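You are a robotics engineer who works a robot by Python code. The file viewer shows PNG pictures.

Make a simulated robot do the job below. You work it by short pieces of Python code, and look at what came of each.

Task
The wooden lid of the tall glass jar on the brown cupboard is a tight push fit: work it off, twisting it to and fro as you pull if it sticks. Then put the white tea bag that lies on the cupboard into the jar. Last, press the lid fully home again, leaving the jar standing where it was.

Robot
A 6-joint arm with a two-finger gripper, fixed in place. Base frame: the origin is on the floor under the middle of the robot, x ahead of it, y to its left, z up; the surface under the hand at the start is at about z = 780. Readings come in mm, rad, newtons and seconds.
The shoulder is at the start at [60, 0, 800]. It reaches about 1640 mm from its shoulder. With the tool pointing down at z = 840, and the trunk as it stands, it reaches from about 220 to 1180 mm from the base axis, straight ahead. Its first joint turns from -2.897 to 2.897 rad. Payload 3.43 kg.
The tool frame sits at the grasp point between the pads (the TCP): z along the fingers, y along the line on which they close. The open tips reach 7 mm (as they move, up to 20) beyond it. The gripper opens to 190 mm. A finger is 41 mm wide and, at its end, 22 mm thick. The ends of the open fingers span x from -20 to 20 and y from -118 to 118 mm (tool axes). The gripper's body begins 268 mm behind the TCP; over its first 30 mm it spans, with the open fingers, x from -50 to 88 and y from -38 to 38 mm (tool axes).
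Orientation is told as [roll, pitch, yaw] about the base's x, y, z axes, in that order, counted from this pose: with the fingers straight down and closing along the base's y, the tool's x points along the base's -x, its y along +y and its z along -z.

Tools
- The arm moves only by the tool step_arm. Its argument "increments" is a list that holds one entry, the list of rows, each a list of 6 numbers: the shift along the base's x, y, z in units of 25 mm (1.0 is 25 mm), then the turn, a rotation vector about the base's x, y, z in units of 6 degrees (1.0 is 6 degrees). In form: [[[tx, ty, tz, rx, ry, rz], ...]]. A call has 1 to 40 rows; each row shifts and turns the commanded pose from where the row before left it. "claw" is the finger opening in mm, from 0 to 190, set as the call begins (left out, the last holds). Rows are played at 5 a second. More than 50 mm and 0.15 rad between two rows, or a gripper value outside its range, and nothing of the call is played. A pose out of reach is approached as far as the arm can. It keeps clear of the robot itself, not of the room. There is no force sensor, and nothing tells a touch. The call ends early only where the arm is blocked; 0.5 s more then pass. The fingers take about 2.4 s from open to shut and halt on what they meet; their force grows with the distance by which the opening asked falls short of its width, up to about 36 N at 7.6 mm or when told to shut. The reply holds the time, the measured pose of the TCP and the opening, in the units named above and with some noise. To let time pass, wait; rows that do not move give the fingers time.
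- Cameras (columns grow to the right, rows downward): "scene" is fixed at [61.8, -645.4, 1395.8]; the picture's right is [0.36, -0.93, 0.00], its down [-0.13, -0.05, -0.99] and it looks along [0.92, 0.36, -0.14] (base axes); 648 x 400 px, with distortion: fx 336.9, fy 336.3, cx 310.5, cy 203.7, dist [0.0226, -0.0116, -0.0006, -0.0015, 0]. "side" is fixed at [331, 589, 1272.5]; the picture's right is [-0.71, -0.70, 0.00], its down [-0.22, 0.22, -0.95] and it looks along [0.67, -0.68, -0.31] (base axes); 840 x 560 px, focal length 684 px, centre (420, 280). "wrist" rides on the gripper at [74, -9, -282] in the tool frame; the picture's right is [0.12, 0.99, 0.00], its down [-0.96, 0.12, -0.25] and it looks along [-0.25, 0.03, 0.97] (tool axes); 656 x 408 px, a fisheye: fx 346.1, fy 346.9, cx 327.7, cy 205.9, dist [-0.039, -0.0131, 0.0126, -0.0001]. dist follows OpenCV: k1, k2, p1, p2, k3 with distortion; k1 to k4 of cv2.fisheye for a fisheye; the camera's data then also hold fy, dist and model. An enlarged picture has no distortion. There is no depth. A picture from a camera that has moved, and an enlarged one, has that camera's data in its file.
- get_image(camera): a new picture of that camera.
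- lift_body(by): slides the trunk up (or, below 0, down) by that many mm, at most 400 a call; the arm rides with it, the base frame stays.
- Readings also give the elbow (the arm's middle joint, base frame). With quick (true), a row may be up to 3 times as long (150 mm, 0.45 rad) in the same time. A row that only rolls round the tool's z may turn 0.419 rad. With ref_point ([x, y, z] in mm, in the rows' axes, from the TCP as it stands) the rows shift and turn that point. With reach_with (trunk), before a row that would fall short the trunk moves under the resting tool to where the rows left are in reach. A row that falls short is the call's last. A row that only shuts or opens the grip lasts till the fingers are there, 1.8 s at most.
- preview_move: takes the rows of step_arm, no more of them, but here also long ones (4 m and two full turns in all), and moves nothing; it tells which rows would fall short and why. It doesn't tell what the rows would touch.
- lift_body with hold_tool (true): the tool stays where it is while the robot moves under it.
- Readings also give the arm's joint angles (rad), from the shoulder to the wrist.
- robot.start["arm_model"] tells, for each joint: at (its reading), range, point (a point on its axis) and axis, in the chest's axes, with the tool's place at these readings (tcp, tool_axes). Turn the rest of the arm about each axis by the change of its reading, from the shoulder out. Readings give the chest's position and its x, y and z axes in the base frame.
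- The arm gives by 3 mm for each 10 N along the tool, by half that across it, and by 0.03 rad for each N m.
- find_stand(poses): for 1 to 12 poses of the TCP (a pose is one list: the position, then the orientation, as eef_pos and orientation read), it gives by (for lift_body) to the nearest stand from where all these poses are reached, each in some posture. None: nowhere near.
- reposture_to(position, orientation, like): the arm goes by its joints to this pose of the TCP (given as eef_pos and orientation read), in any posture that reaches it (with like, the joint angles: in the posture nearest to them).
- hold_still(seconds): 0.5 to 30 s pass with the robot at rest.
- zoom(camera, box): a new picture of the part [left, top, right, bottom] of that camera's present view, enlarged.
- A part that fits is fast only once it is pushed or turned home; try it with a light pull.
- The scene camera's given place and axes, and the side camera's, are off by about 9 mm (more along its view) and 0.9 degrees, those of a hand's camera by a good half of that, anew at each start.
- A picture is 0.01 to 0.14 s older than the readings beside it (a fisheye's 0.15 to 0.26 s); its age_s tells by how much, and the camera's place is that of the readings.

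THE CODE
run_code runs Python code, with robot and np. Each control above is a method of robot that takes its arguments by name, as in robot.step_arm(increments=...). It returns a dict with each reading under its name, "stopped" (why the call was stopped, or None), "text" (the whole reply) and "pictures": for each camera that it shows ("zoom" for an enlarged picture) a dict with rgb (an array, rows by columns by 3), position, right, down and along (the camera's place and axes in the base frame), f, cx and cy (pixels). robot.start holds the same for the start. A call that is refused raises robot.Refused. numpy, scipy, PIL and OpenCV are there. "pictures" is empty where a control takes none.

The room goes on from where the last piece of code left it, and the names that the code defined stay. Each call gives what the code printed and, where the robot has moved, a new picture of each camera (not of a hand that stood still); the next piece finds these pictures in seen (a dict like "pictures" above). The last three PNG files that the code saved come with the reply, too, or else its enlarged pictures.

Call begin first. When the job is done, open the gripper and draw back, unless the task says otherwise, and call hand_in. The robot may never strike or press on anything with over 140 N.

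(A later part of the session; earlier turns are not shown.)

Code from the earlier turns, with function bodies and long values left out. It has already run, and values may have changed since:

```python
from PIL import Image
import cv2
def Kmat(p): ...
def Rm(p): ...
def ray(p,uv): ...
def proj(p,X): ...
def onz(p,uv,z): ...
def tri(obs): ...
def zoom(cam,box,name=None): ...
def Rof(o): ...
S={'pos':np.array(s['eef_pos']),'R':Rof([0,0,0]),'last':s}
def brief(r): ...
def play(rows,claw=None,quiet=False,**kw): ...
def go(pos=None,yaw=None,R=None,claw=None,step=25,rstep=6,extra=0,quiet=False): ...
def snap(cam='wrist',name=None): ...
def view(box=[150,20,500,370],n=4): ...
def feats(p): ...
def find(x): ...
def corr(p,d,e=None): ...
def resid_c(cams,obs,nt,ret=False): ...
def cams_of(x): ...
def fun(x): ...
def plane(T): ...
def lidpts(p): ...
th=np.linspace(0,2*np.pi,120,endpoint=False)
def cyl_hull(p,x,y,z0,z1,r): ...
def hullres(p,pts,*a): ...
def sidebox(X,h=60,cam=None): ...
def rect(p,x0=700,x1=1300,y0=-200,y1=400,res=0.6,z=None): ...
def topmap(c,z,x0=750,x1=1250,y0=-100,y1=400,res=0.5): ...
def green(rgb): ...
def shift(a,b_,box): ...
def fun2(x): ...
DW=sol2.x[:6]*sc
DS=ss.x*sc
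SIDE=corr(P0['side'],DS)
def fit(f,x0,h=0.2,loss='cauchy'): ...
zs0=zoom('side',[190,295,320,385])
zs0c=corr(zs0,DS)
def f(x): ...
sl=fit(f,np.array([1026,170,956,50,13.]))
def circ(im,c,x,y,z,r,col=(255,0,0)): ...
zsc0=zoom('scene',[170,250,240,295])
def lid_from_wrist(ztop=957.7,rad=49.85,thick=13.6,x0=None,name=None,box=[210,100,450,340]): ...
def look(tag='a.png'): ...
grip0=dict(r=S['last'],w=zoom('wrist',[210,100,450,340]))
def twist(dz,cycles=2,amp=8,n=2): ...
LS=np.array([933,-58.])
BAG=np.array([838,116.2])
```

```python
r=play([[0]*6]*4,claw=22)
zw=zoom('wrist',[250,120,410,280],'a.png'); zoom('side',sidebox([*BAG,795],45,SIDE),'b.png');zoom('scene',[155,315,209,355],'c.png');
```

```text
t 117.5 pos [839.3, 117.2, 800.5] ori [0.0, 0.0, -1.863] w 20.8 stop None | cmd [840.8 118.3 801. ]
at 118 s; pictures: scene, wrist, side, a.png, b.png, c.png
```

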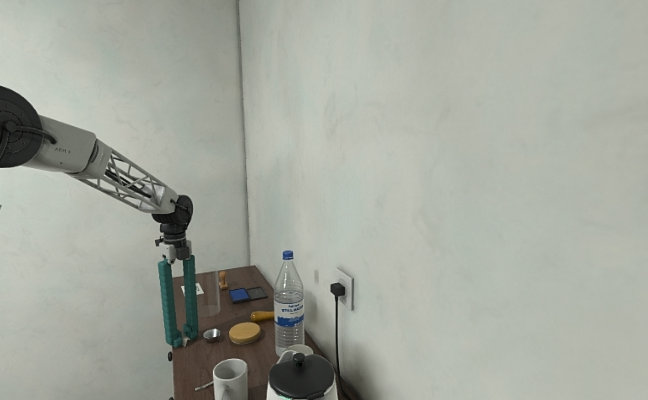

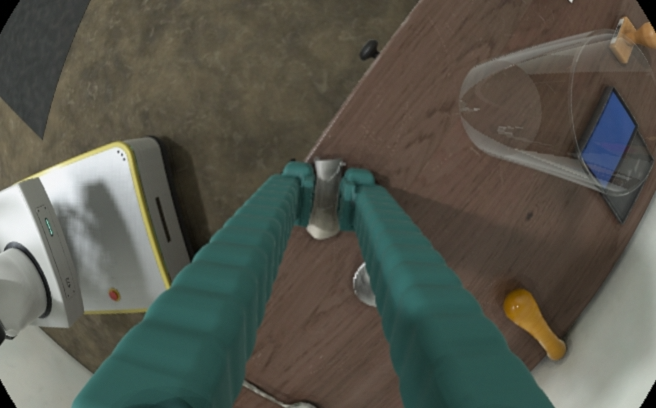

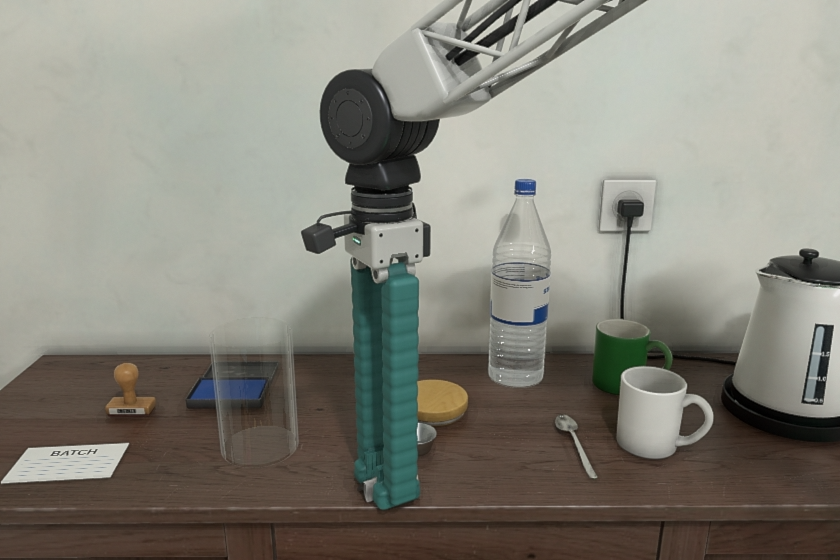

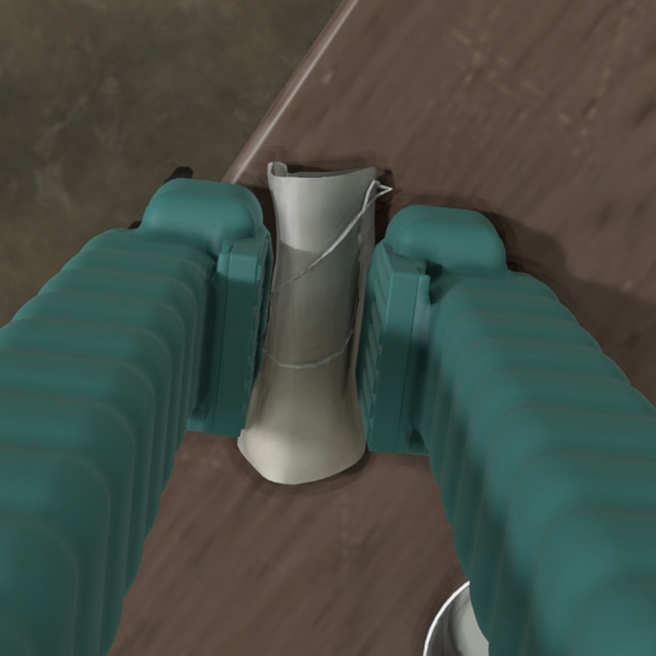

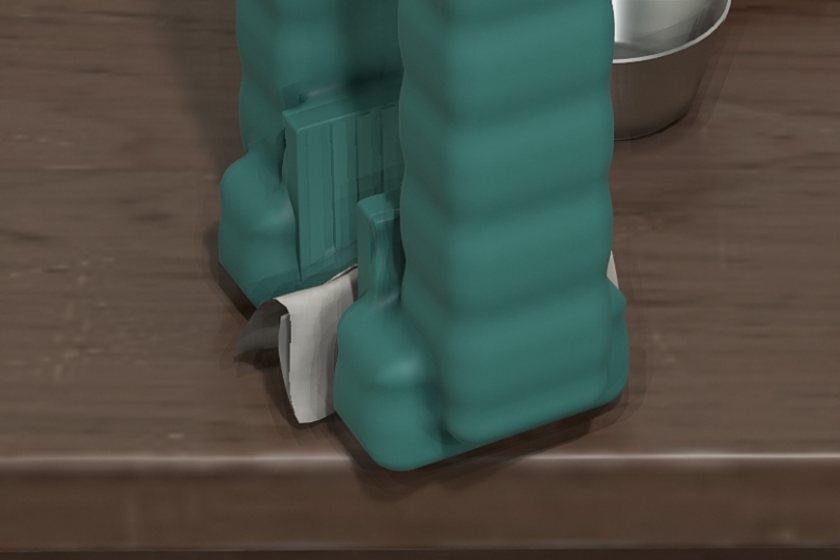

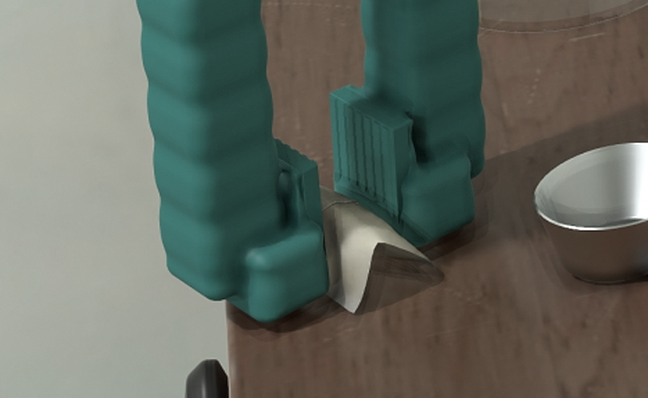

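```python
r=play([[0]*6]*4,claw=12)
r=go(S['pos']+[0,0,10],step=3)
r=go([862,112,835],step=6,extra=1)
zw=zoom('wrist',[250,120,410,280],'a.png'); zoom('side',sidebox(S['pos']+[0,0,-15],45,SIDE),'b.png');zoom('scene',[155,305,209,345],'c.png');
```

```text
t 123.3 pos [839.6, 117.3, 800.4] ori [0.0, 0.0, -1.863] w 10.2 stop None | cmd [840.8 118.3 801. ]
t 124.8 pos [838.4, 118.6, 809.3] ori [0.0, 0.0, -1.863] w 13.9 stop None | cmd [840.8 118.3 811. ]
t 126.4 pos [860.6, 112.3, 832.3] ori [0.0, 0.0, -1.863] w 8.9 stop None | cmd [862. 112. 835.]
at 126 s; pictures: scene, wrist, side, a.png, b.png, c.png
```

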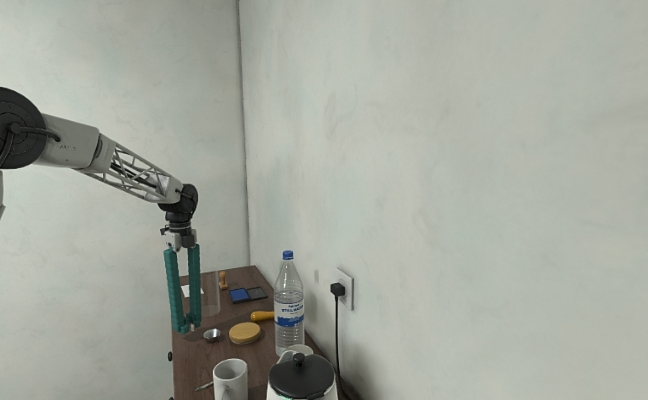

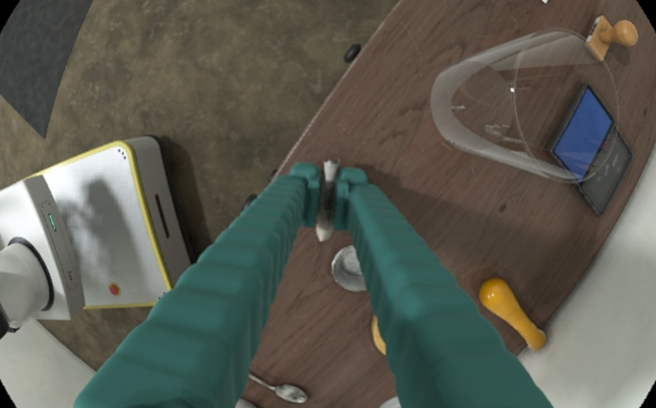

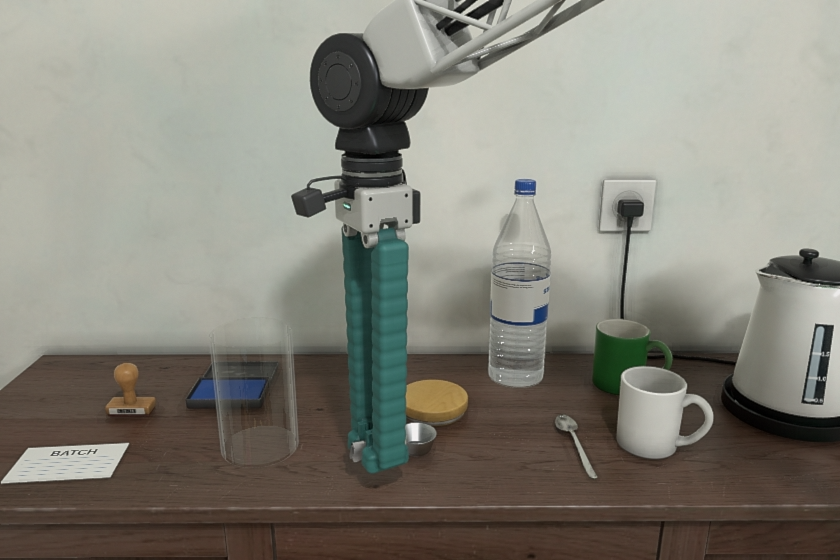

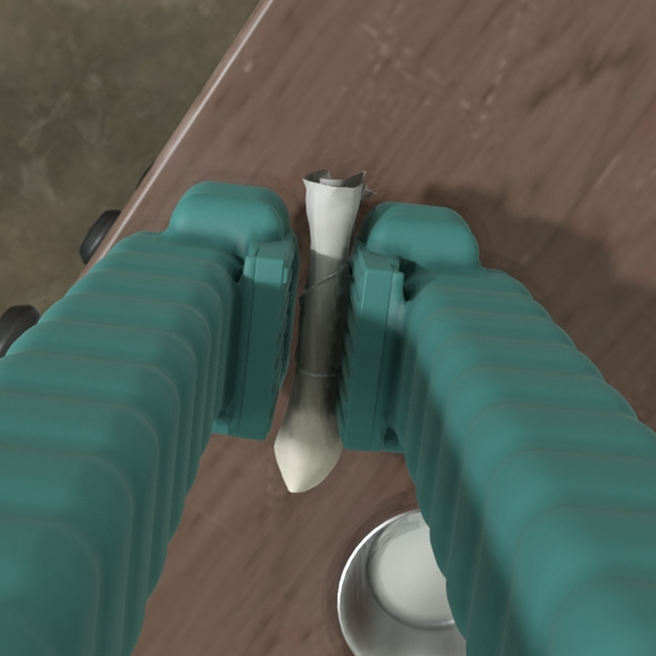

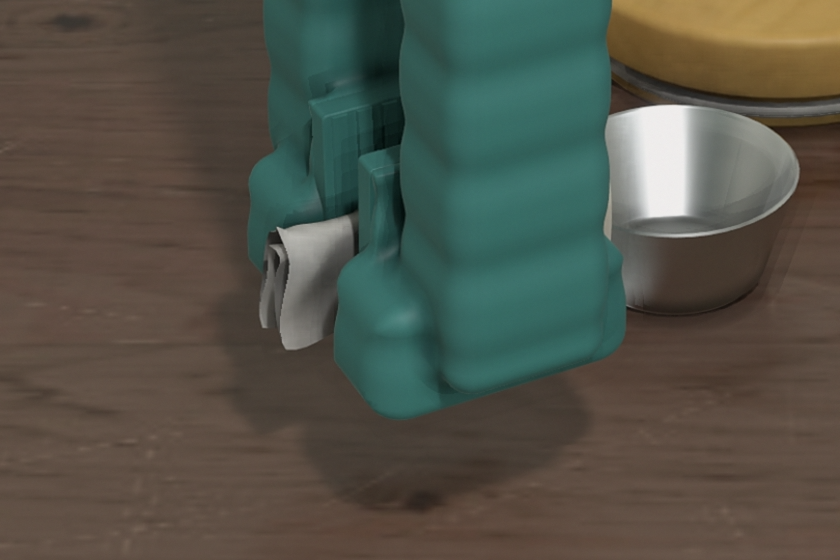

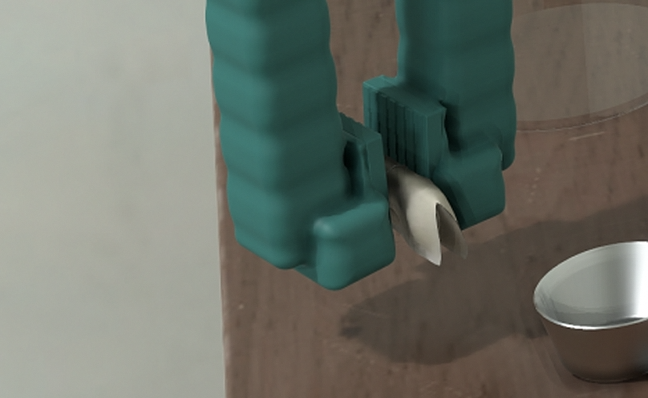

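```python
go([890,115,1000],step=15)
r=go([1026.5,170.5,1000],yaw=-45,step=14,extra=1)
r=go([1026.5,170.5,975],step=6,extra=2)
zw=zoom('wrist',[230,100,430,300]); cw=corr(zw,DW); im=zw['rgb'].copy()
circ(im,cw,1025.4,170.3,944,49.7); u=proj(cw,[1025.4,170.3,r['eef_pos'][2]-10]); cv2.circle(im,(int(u[0]),int(u[1])),3,(0,0,255),-1)
Image.fromarray(im).save('a.png')
zoom('side',[175,270,325,370],'b.png'); zoom('scene',[170,245,240,290],'c.png');
```

```text
t 129.2 pos [888.1, 112.8, 997.9] ori [0.0, 0.0, -1.863] w 8.9 stop None | cmd [ 890.  115. 1000.]
t 132.0 pos [1024.6, 167.2, 996.4] ori [-0.003, -0.003, -0.787] w 8.9 stop None | cmd [1026.5  170.5 1000. ]
t 133.5 pos [1022.3, 169.1, 972.5] ori [-0.003, -0.005, -0.787] w 8.9 stop None | cmd [1026.5  170.5  975. ]
at 134 s; pictures: scene, wrist, side, a.png, b.png, c.png
```

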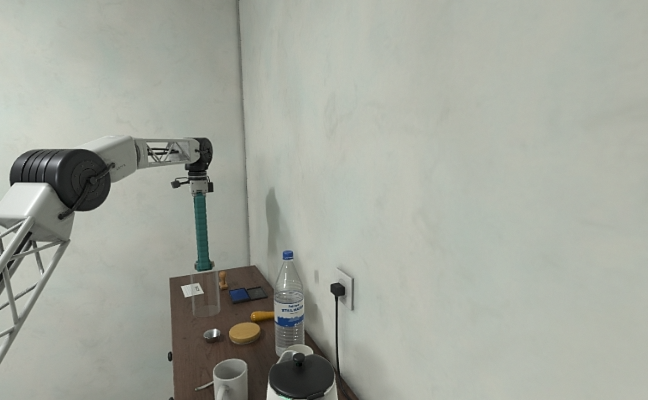

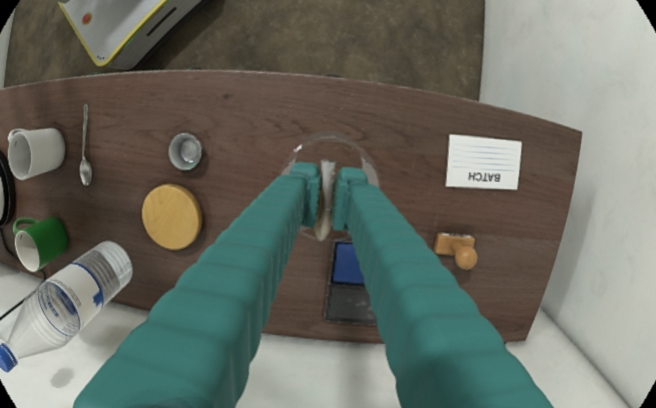

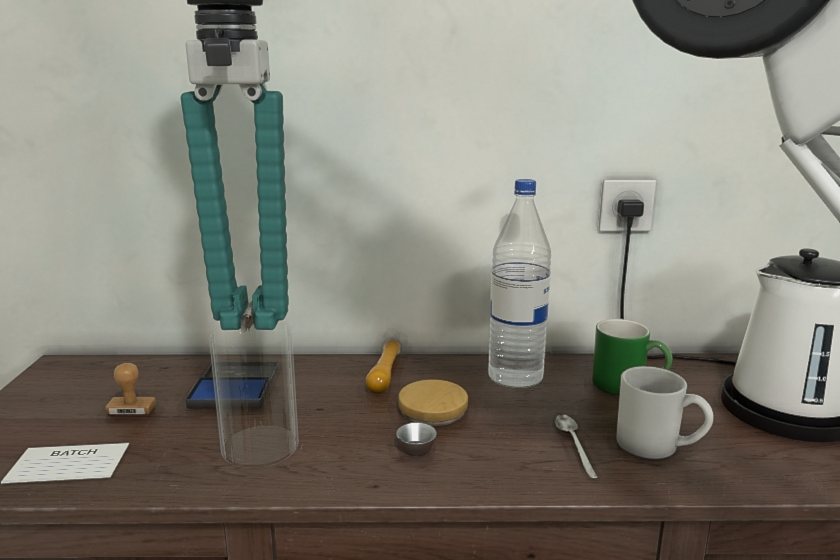

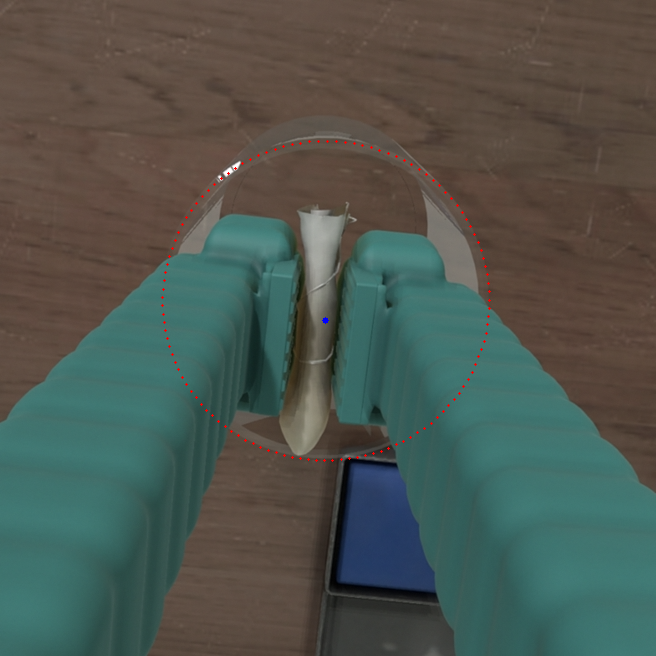

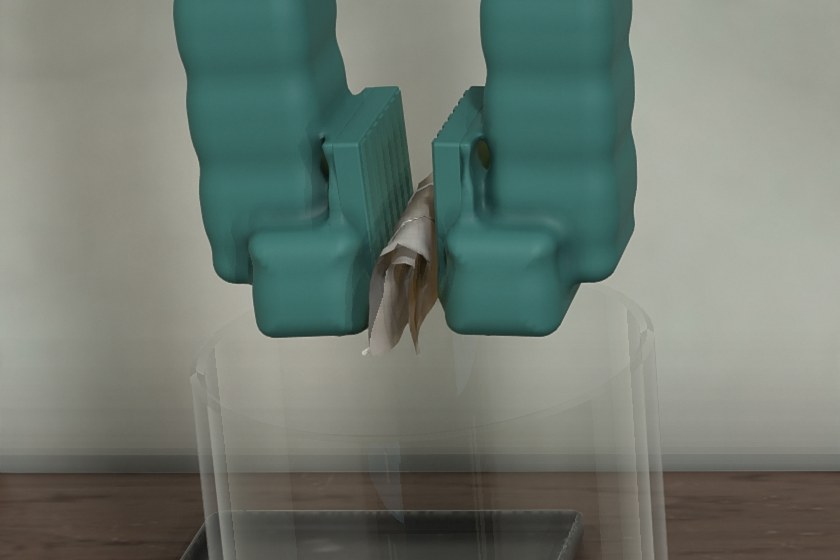

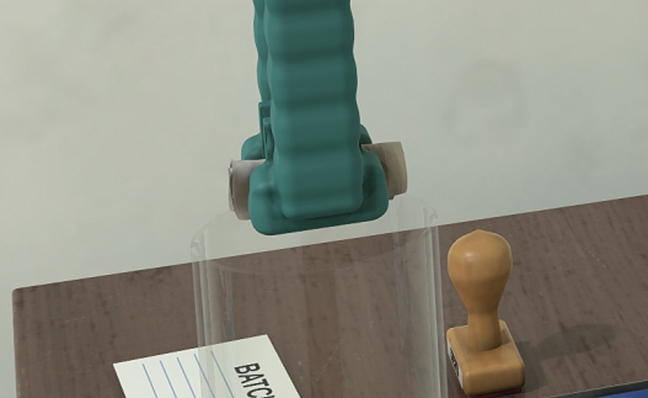

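```python
r=go([1027.3,173.5,969],step=3,extra=2)
zoom('side',[175,270,325,370],'a.png')
r=play([[0]*6]*4,claw=30)
zoom('side',[170,290,350,480],'b.png')
r=play([[0]*6]*4,claw=60)
robot.hold_still(seconds=1)
zoom('side',[170,290,350,480],'c.png');
```

```text
t 134.6 pos [1023.4, 171.6, 966.6] ori [-0.003, -0.005, -0.787] w 8.9 stop None | cmd [1027.3  173.5  969. ]
t 136.0 pos [1023.5, 171.7, 966.4] ori [-0.003, -0.005, -0.787] w 30.1 stop None | cmd [1027.3  173.5  969. ]
t 137.6 pos [1023.3, 171.9, 966.6] ori [-0.001, -0.001, -0.787] w 60.0 stop None | cmd [1027.3  173.5  969. ]
at 139 s; pictures: scene, wrist, side, a.png, b.png, c.png
```

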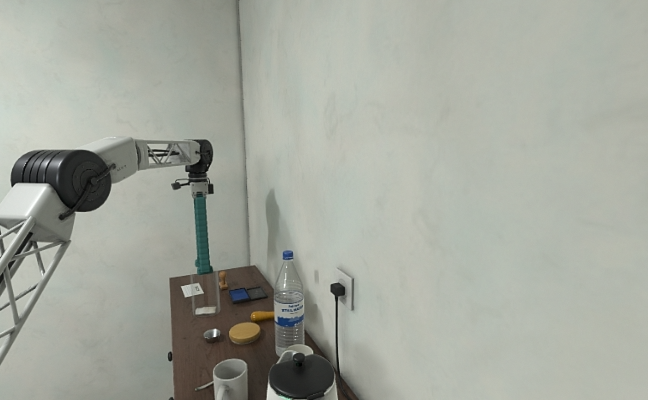

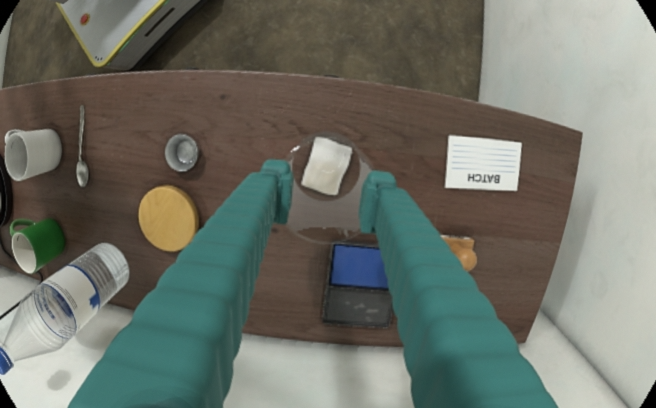

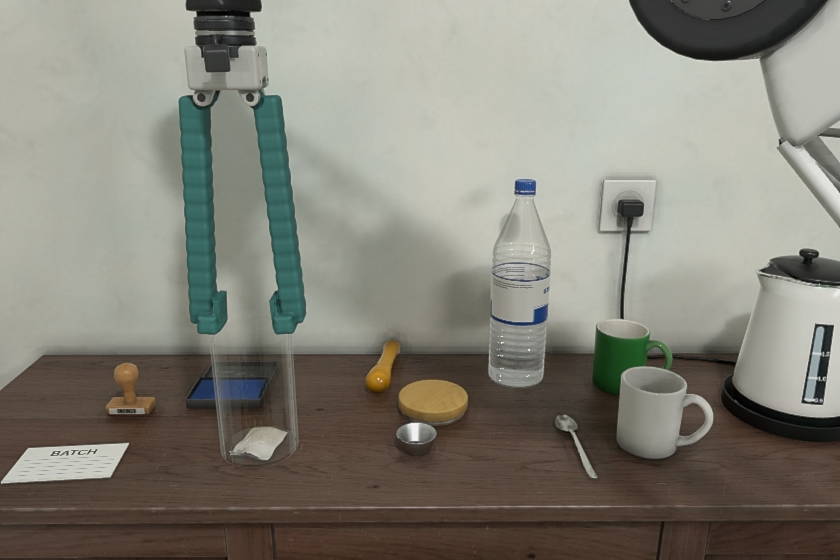

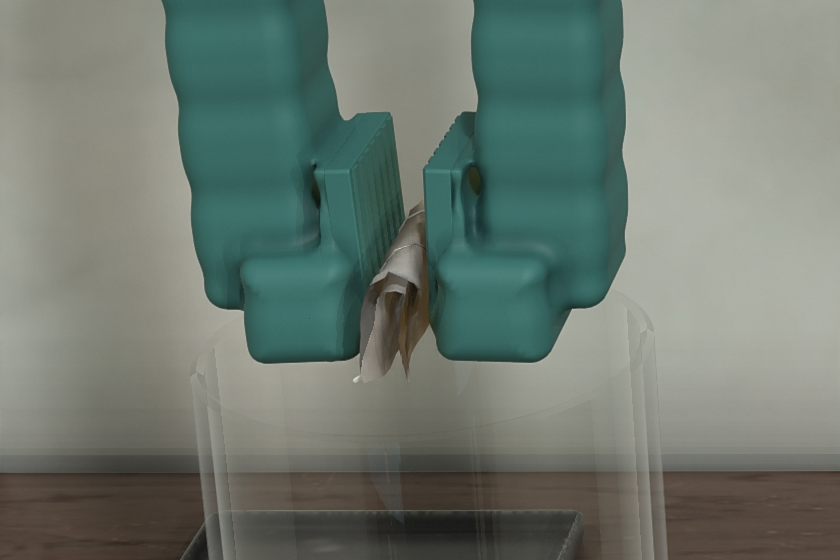

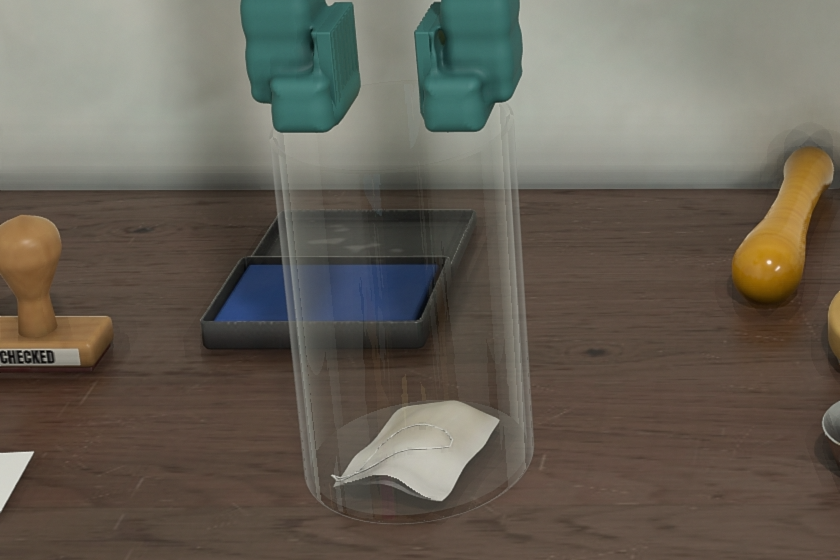

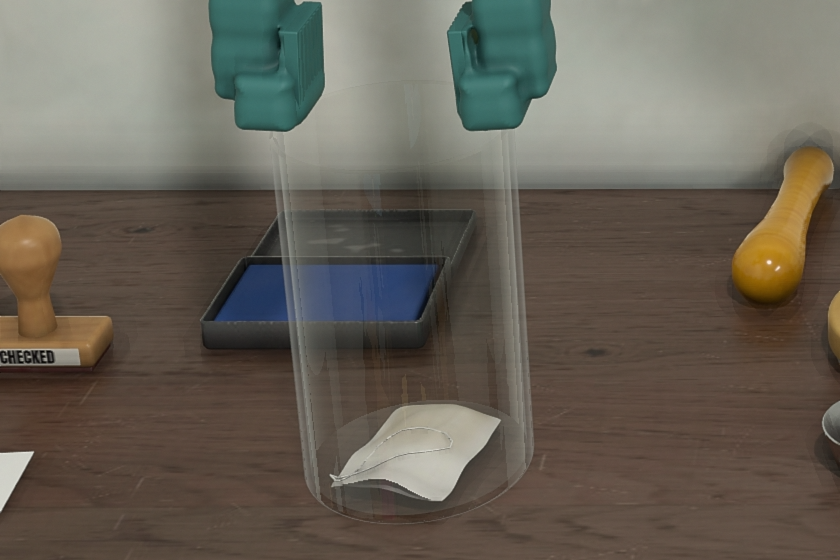

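```python
go([1027,173,1010],step=12)
go([932,-59,1010],claw=120,step=20)
go([932,-59,850],step=20); r=go([932,-59,830],step=8,extra=2)
lx,e=lid_from_wrist(ztop=803.3,x0=LS); print(lx,e, lx[:2]-r['eef_pos'][:2])
tgt=S['pos'][:2]+(lx[:2]-r['eef_pos'][:2])
r=go([*tgt,808],step=5,claw=112,extra=2)
lx,e=lid_from_wrist(ztop=803.3,x0=LS,name='a.png'); print(lx,e, lx[:2]-r['eef_pos'][:2])
zoom('side',sidebox([*LS,800],55,SIDE),'b.png');
```

```text
t 139.9 pos [1023.3, 172.3, 1005.8] ori [-0.001, 0.001, -0.786] w 60.0 stop None | cmd [1027.  173. 1010.]
t 143.0 pos [929.6, -60.4, 1007.4] ori [0.005, 0.005, -0.787] w 120.4 stop None | cmd [ 932.  -59. 1010.]
t 145.1 pos [928.1, -59.2, 850.7] ori [-0.001, 0.004, -0.787] w 120.4 stop None | cmd [932. -59. 850.]
t 146.1 pos [930.4, -60.1, 826.4] ori [-0.001, 0.004, -0.787] w 120.4 stop None | cmd [932. -59. 830.]
[930.97 -60.38  49.74] 0.3494199265357452 [ 0.57 -0.28]
t 147.6 pos [930.1, -62.0, 806.5] ori [-0.001, 0.004, -0.787] w 111.3 stop None | cmd [932.57 -59.28 808.  ]
[931.11 -60.2   49.57] 0.39253511780550493 [1.01 1.8 ]
at 148 s; pictures: scene, wrist, side, a.png, b.png
```

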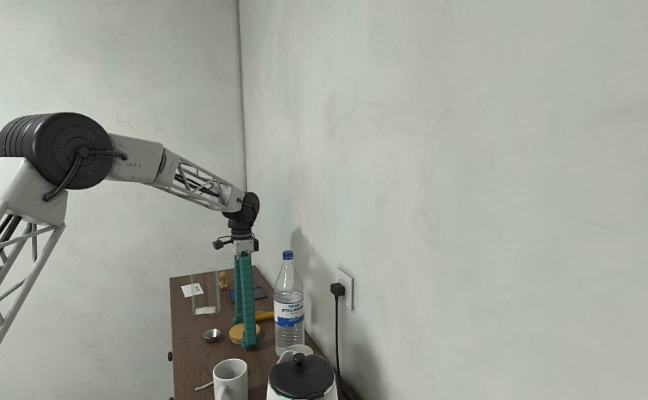

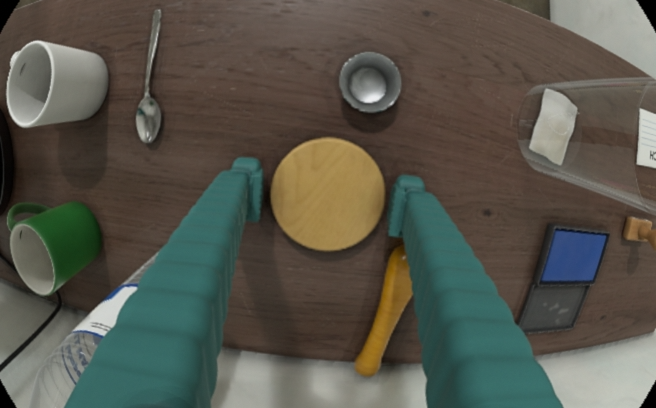

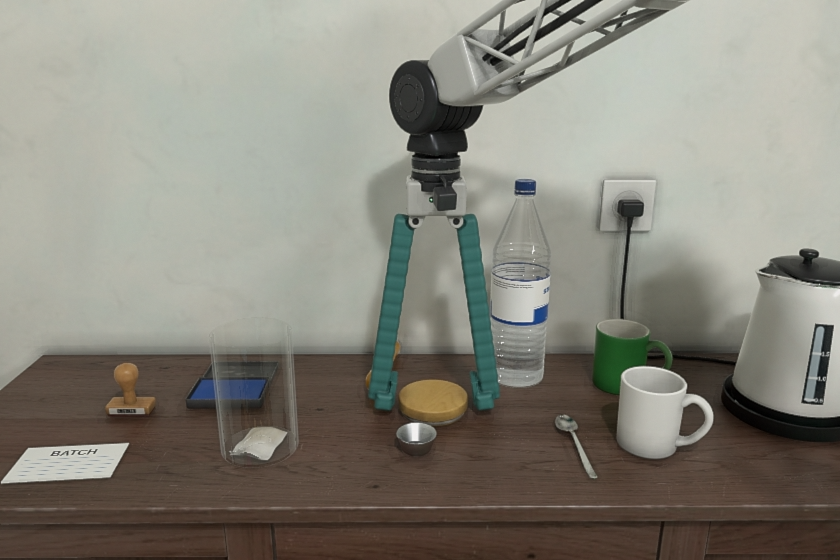

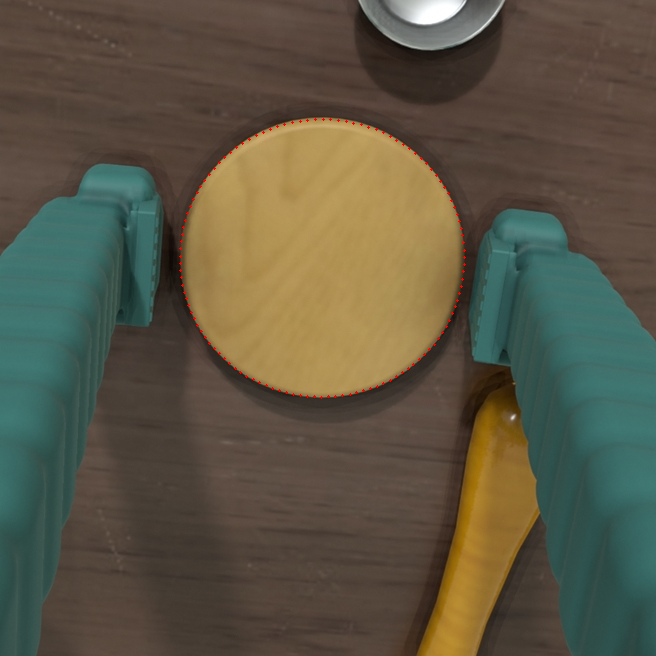

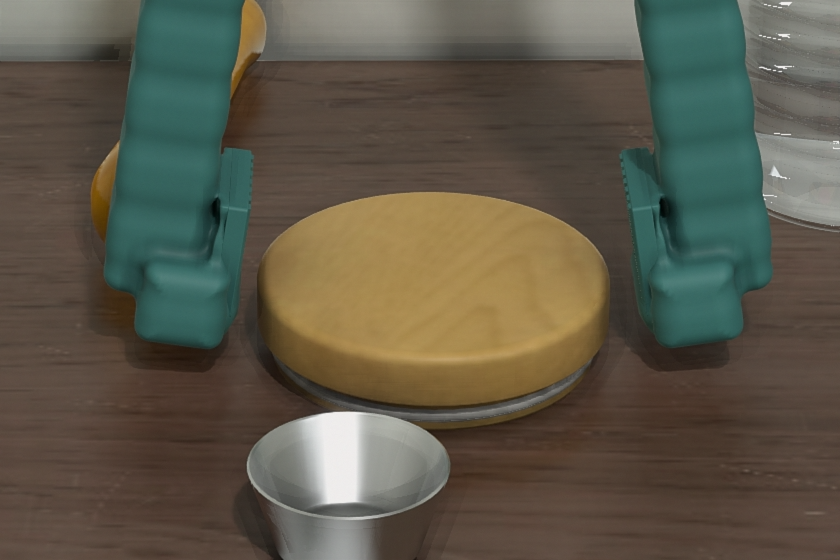

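```python
r=play([[0]*6]*2,claw=102)
r=play([[0]*6]*5,claw=84)
r=go(S['pos']+[0,0,20],step=5)
g1=zoom('wrist',[210,100,450,340])
print(shift(grip0['w']['rgb'],g1['rgb'],(230,105,410,380)))
r=go([*S['pos'][:2],1010],step=18)
r=go([1027,171,1010],step=15,extra=1)
r=go([1027,171,987],step=5,extra=2)
g2=zoom('wrist',[210,100,450,340],'c.png')
print(shift(grip0['w']['rgb'],g2['rgb'],(230,105,410,380)))
zoom('side',[175,270,325,370],'a.png'); zoom('scene',[170,245,240,290],'b.png');
```

```text
t 148.6 pos [930.2, -62.0, 806.3] ori [-0.001, 0.004, -0.787] w 102.3 stop None | cmd [932.57 -59.28 808.  ]
t 150.4 pos [930.3, -62.0, 806.2] ori [-0.001, 0.004, -0.787] w 99.8 stop None | cmd [932.57 -59.28 808.  ]
t 151.6 pos [929.6, -60.6, 824.9] ori [-0.003, 0.004, -0.787] w 99.8 stop None | cmd [932.57 -59.28 828.  ]
(array([ 1.21, -2.17], dtype=float32), 0.9680818915367126)
t 154.2 pos [929.8, -60.7, 1007.0] ori [-0.001, 0.004, -0.787] w 99.8 stop None | cmd [ 932.57  -59.28 1010.  ]
t 158.1 pos [1022.8, 167.8, 1006.5] ori [0.001, 0.0, -0.787] w 99.8 stop None | cmd [1027.  171. 1010.]
t 159.6 pos [1023.6, 169.9, 983.4] ori [0.003, 0.0, -0.787] w 99.8 stop None | cmd [1027.  171.  987.]
(array([ 0.77, -2.88], dtype=float32), 0.9645975232124329)
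at 160 s; pictures: scene, wrist, side, c.png, a.png, b.png
```

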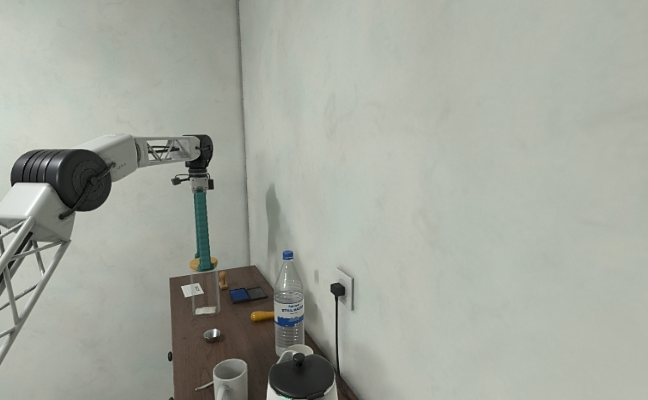

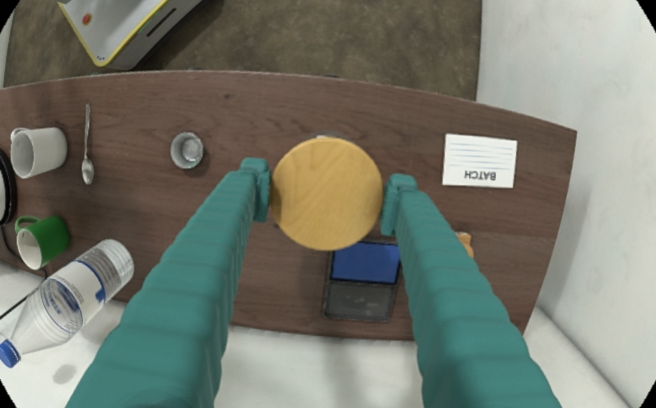

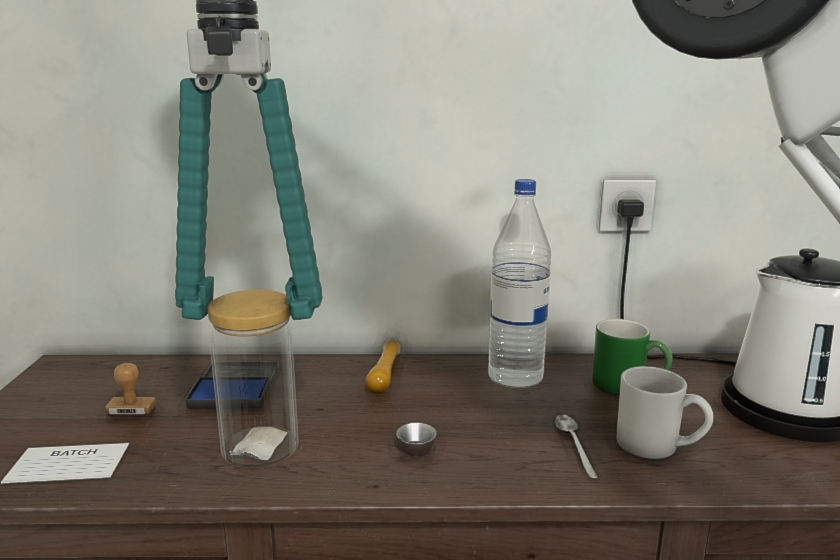

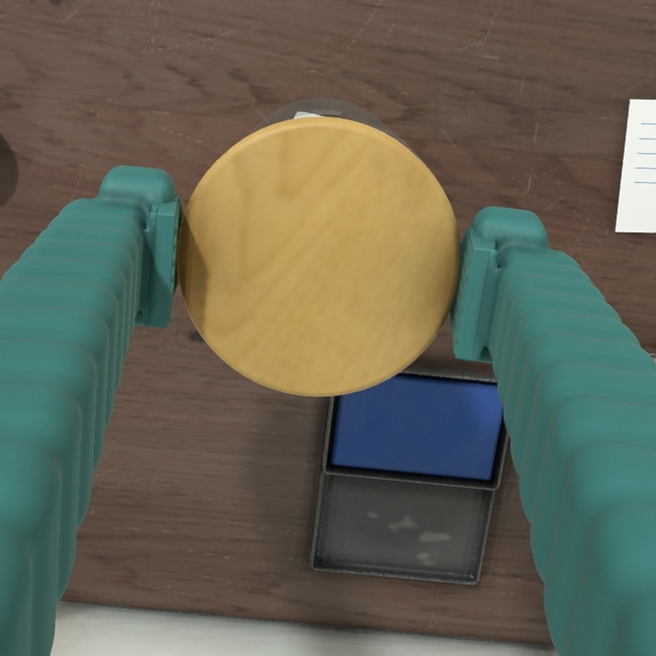

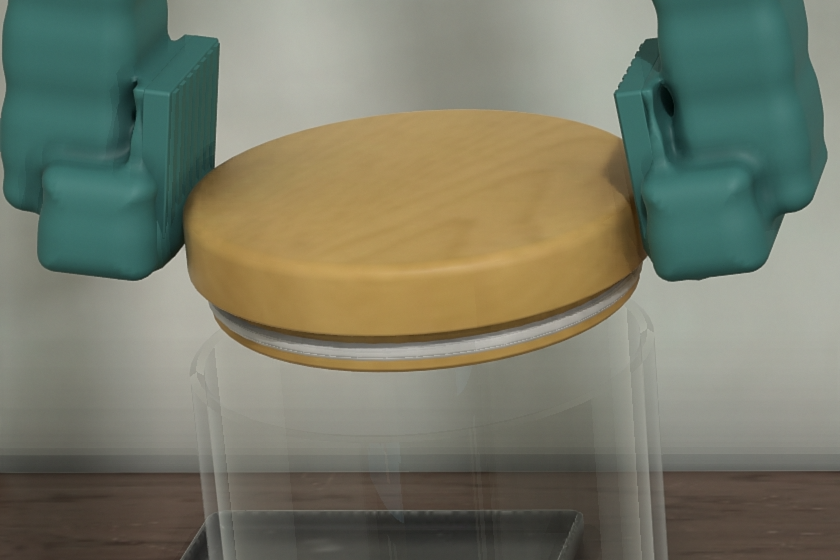

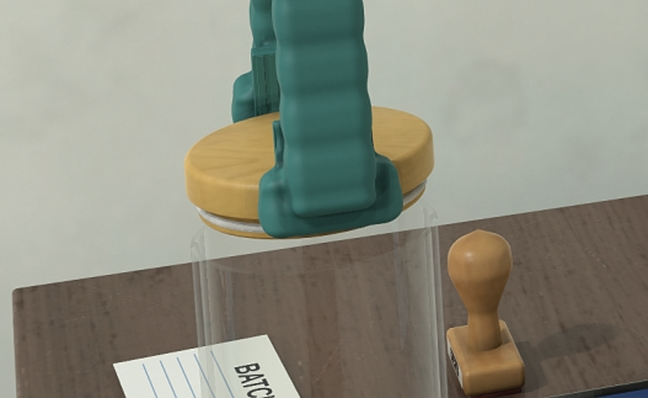

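```python
L0=sl.x.copy()  # x,y,ztop,r,thick
def lp_clean(z):
    l=lidpts(z); g=cv2.dilate(green(z['rgb']).astype(np.uint8),np.ones((13,13)))
    return l[g[l[:,1].astype(int),l[:,0].astype(int)]==0]
def lp_all(z):
    hsv=cv2.cvtColor(z['rgb'],cv2.COLOR_RGB2HSV)
    m=((hsv[...,0]>=15)&(hsv[...,0]<=26)&(hsv[...,1]>95)&(hsv[...,2]>90)).astype(np.uint8)
    m=cv2.morphologyEx(m,cv2.MORPH_OPEN,np.ones((5,5)))
    cs,_=cv2.findContours(m,cv2.RETR_EXTERNAL,cv2.CHAIN_APPROX_NONE)
    l=np.vstack([c.reshape(-1,2) for c in cs if cv2.contourArea(c)>2500]).astype(float)
    g=cv2.dilate(green(z['rgb']).astype(np.uint8),np.ones((13,13)))
    return l[g[l[:,1].astype(int),l[:,0].astype(int)]==0][::3]
def sh(p,duv):
    q=dict(p); q['cx']=p['cx']+duv[0]*p['f']/1000; q['cy']=p['cy']+duv[1]*p['f']/1000; return q
def ref_off(zr,x0):
    l=lp_all(zr)
    so=fit(lambda d:hullres(sh(zr,d),l,L0[0],L0[1],L0[2]-L0[4],L0[2],L0[3]),np.array(x0,float),h=0.05,loss='soft_l1')
    so=fit(lambda d:hullres(sh(zr,d),l,L0[0],L0[1],L0[2]-L0[4],L0[2],L0[3]),so.x,h=0.05)
    return so.x,np.median(abs(so.fun))
lc=lp_all(zsc0); u0=proj(zsc0,[L0[0],L0[1],L0[2]-7]); x0=((lc.min(0)+lc.max(0))/2-u0)/zsc0['f']*1000
OSC,e1=ref_off(zsc0,x0); OSD,e2=ref_off(corr(zs0,DS),[0,0]); print(OSC,e1,OSD,e2)
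def lid_pose(z0guess,save=True):
    a=sh(corr(zoom('side',[175,270,325,370]),DS),OSD); b=sh(zoom('scene',[170,245,240,290]),OSC)
    la,lb=lp_all(a),lp_all(b)
    f=lambda x:np.r_[hullres(a,la,x[0],x[1],x[2]-L0[4],x[2],L0[3]),hullres(b,lb,x[0],x[1],x[2]-L0[4],x[2],L0[3])]
    so=fit(f,np.array([L0[0],L0[1],z0guess]),loss='soft_l1'); so=fit(f,so.x)
    if save:
        for c,n in((a,'a.png'),(b,'b.png')):
            im=c['rgb'].copy(); circ(im,c,*so.x,L0[3]); circ(im,c,so.x[0],so.x[1],so.x[2]-L0[4],L0[3]); circ(im,c,L0[0],L0[1],L0[2]-L0[4],49.7,(0,0,255)); Image.fromarray(im).save(n)
    return so.x-L0[:3],np.median(abs(so.fun))
print(lid_pose(980))
# jar shift from the glass walls
a=zoom('side',[190,295,320,385]); b=zoom('scene',[170,250,240,295])
def prof(z,r0,r1): return cv2.cvtColor(z['rgb'],cv2.COLOR_RGB2GRAY).astype(np.float32)[r0:r1].mean(0)
def edge_shift(zr,zn,r0,r1,c0,c1):
    A=np.gradient(cv2.GaussianBlur(prof(zr,r0,r1)[None],(0,0),1.0)[0]);B=np.gradient(cv2.GaussianBlur(prof(zn,r0,r1)[None],(0,0),1.0)[0])
    ks=np.arange(-15,15,.1); xs=np.arange(c0,c1); return ks[np.argmax([np.corrcoef(A[c0:c1],np.interp(xs+k,np.arange(len(B)),B))[0,1] for k in ks])]
print('side px',edge_shift(zs0,a,390,405,130,185),edge_shift(zs0,a,390,405,625,670),'px/mm',zs0['f']/870)
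print('scene px',edge_shift(zsc0,b,262,275,185,215),edge_shift(zsc0,b,262,275,418,445),'px/mm',zsc0['f']/1240)
Image.fromarray(np.hstack([zsc0['rgb'],b['rgb']])).save('c.png')
```

```text
[ 15.13 -30.67] 0.8511689326282621 [0.58 0.16] 3.5768968319576704
(array([ 33.25, -21.87,   0.64]), np.float64(19.808068622812897))
side px 3.3999999999999346 3.299999999999933 px/mm 4.892298850574713
scene px -1.200000000000049 -1.3000000000000487 px/mm 2.3990322580645165
at 160 s; pictures: a.png, b.png, c.png
```

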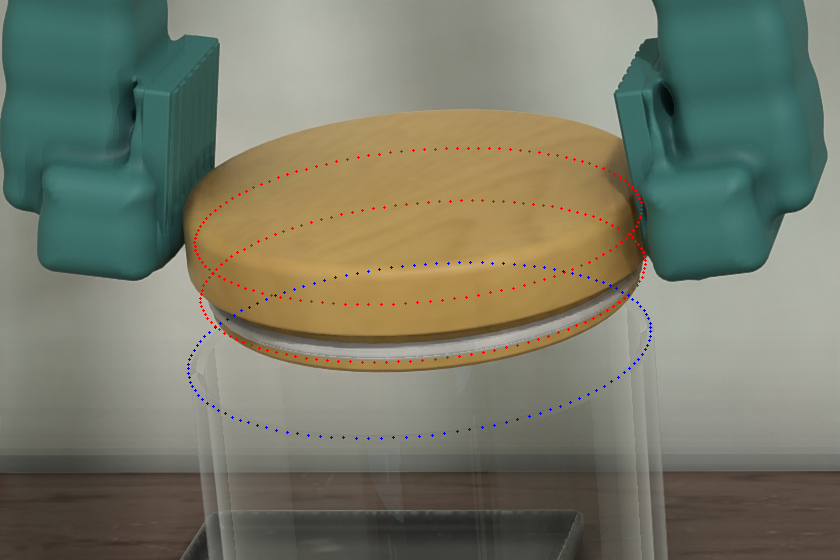

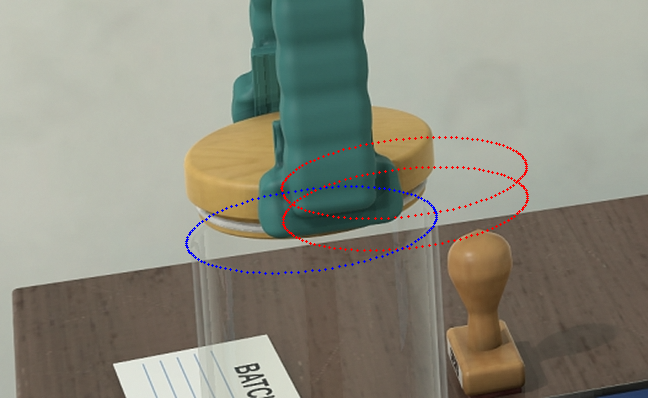

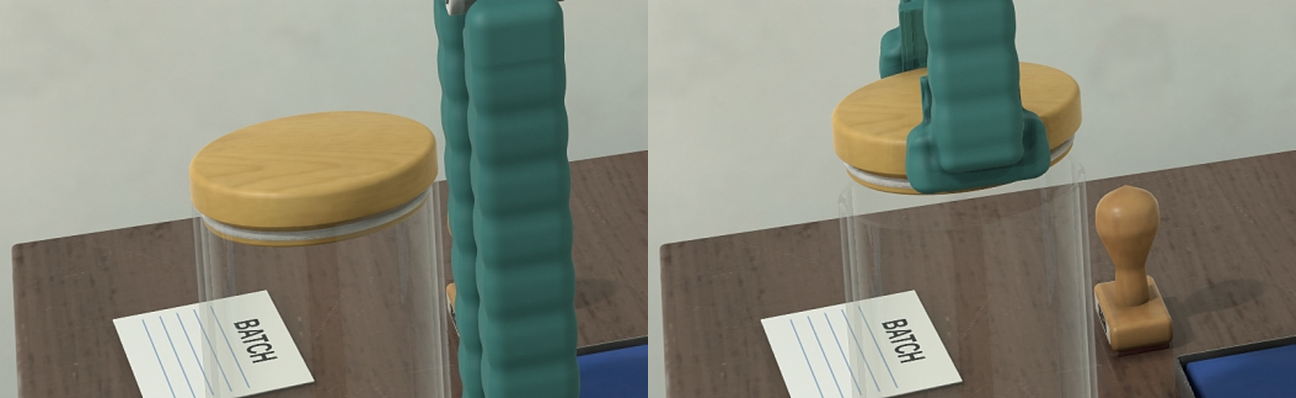

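```python
def lp_near(c,x,tol):
    l=lp_all(c); r_=hullres(c,l,x[0],x[1],x[2]-L0[4],x[2],L0[3])
    lo=proj(c,[x[0],x[1],x[2]-L0[4]]); u=proj(c,np.c_[x[0]+L0[3]*np.cos(th),x[1]+L0[3]*np.sin(th),np.full(120,x[2]-L0[4]+2)])
    pl,pr=u[u[:,0].argmin()],u[u[:,0].argmax()]
    above=l[:,1]<np.interp(l[:,0],[pl[0],pr[0]],[pl[1],pr[1]])
    return l[(abs(r_)<tol)&above]
def ref_off(zr,x0):
    l=lp_near(sh(zr,x0),L0,10)
    so=fit(lambda d:hullres(sh(zr,d),l,L0[0],L0[1],L0[2]-L0[4],L0[2],L0[3]),np.array(x0,float),h=0.05,loss='soft_l1')
    return so.x,np.median(abs(so.fun))
OSC,e1=ref_off(zsc0,OSC); OSD,e2=ref_off(corr(zs0,DS),[0,0]); print(OSC,e1,OSD,e2)
def lid_pose(x0,save=True):
    a=sh(corr(zoom('side',[175,270,325,370]),DS),OSD); b=sh(zoom('scene',[170,245,240,290]),OSC)
    x=np.array(x0,float)
    for tol in(1,.4):
        la,lb=lp_near(a,x,20*tol),lp_near(b,x,12*tol)
        f=lambda x:np.r_[hullres(a,la,x[0],x[1],x[2]-L0[4],x[2],L0[3]),hullres(b,lb,x[0],x[1],x[2]-L0[4],x[2],L0[3])]
        so=fit(f,x,loss='soft_l1'); x=so.x
    if save:
        for c,n in((a,'a.png'),(b,'b.png')):
            im=c['rgb'].copy(); circ(im,c,*so.x,L0[3]); circ(im,c,so.x[0],so.x[1],so.x[2]-L0[4],L0[3]); Image.fromarray(im).save(n)
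    return so.x-L0[:3],np.median(abs(so.fun))
# jar shift
Jm=np.array([(proj(c,L0[:3]+e_-[0,0,30])-proj(c,L0[:3]-[0,0,30]))[0] for c in(zs0c,zsc0) for e_ in np.eye(3)[:2]]).reshape(2,2)
JD=np.linalg.solve(Jm,[3.35,-1.25]); print('jar shift',JD)
print(lid_pose([1024,170,980.5]))
```

```text
[ 16.41 -30.58] 0.6749345353146348 [ 0.22 -0.04] 0.913143864249002
jar shift [-0.98 -0.16]
(array([-2.18, -2.22, 23.66]), np.float64(0.6648996283857145))
at 160 s; pictures: a.png, b.png
```

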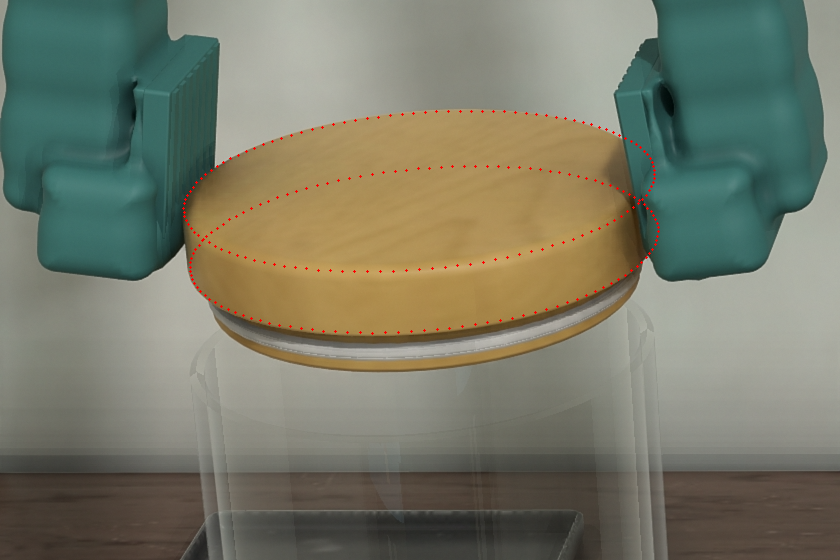

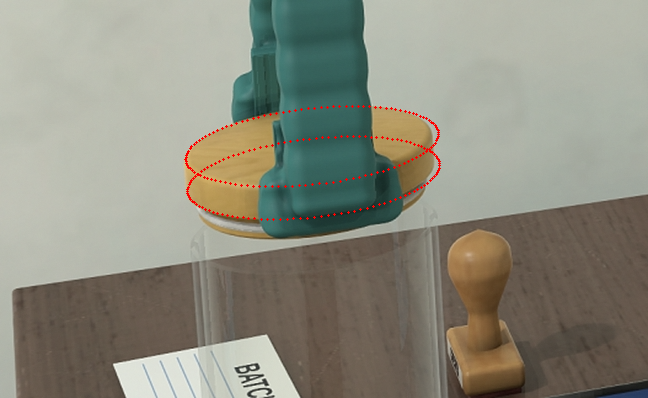

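```python
def ref_off2(zr,x0):
    l=lp_near(sh(zr,x0),L0,10)
    so=fit(lambda d:hullres(sh(zr,d),l,L0[0],L0[1],L0[2]-L0[4],L0[2],d[2]),np.array([*x0,L0[3]],float),h=0.05,loss='soft_l1')
    return so.x,np.median(abs(so.fun))
OSC3,e1=ref_off2(zsc0,OSC); OSD3,e2=ref_off2(corr(zs0,DS),OSD); print(OSC3,e1,OSD3,e2)
def lid_pose(x0,save=True):
    a=sh(corr(zoom('side',[175,270,325,370]),DS),OSD3); b=sh(zoom('scene',[170,245,240,290]),OSC3)
    x=np.array(x0,float)
    for tol in(1,.4):
        la,lb=lp_near(a,x,20*tol),lp_near(b,x,12*tol)
        f=lambda x:np.r_[hullres(a,la,x[0],x[1],x[2]-L0[4],x[2],OSD3[2]),hullres(b,lb,x[0],x[1],x[2]-L0[4],x[2],OSC3[2])]
        so=fit(f,x,loss='soft_l1'); x=so.x
    if save:
        for c,n,rr,l in((a,'a.png',OSD3[2],la),(b,'b.png',OSC3[2],lb)):
            im=c['rgb'].copy(); circ(im,c,*so.x,rr); circ(im,c,so.x[0],so.x[1],so.x[2]-L0[4],rr)
            for u in l: cv2.circle(im,(int(u[0]),int(u[1])),1,(0,0,255),-1)
            Image.fromarray(im).save(n)
    return so.x-L0[:3],np.median(abs(so.fun))
d,e=lid_pose([1024,170,980.5],False); print(d,e,'need',JD-d[:2])
r=go(S['pos']+[*(JD-d[:2]),-(d[2]-14)],step=2.5,extra=2)
d,e=lid_pose([1025,170.5,972]); print(d,e,'need',JD-d[:2])
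```

```text
[ 16.15 -31.04  48.35] 0.3909064618024259 [ 0.17 -0.3  49.3 ] 0.5852899652472776
[-2.98 -1.35 24.01] 0.5935862694514609 need [2.  1.2]
t 161.1 pos [1026.8, 169.7, 974.4] ori [0.001, 0.0, -0.787] w 99.8 stop None | cmd [1029.    172.2   976.99]
[ 0.59 -0.82 14.34] 0.5371930771471659 need [-1.57  0.66]
at 161 s; pictures: scene, wrist, side, a.png, b.png
```

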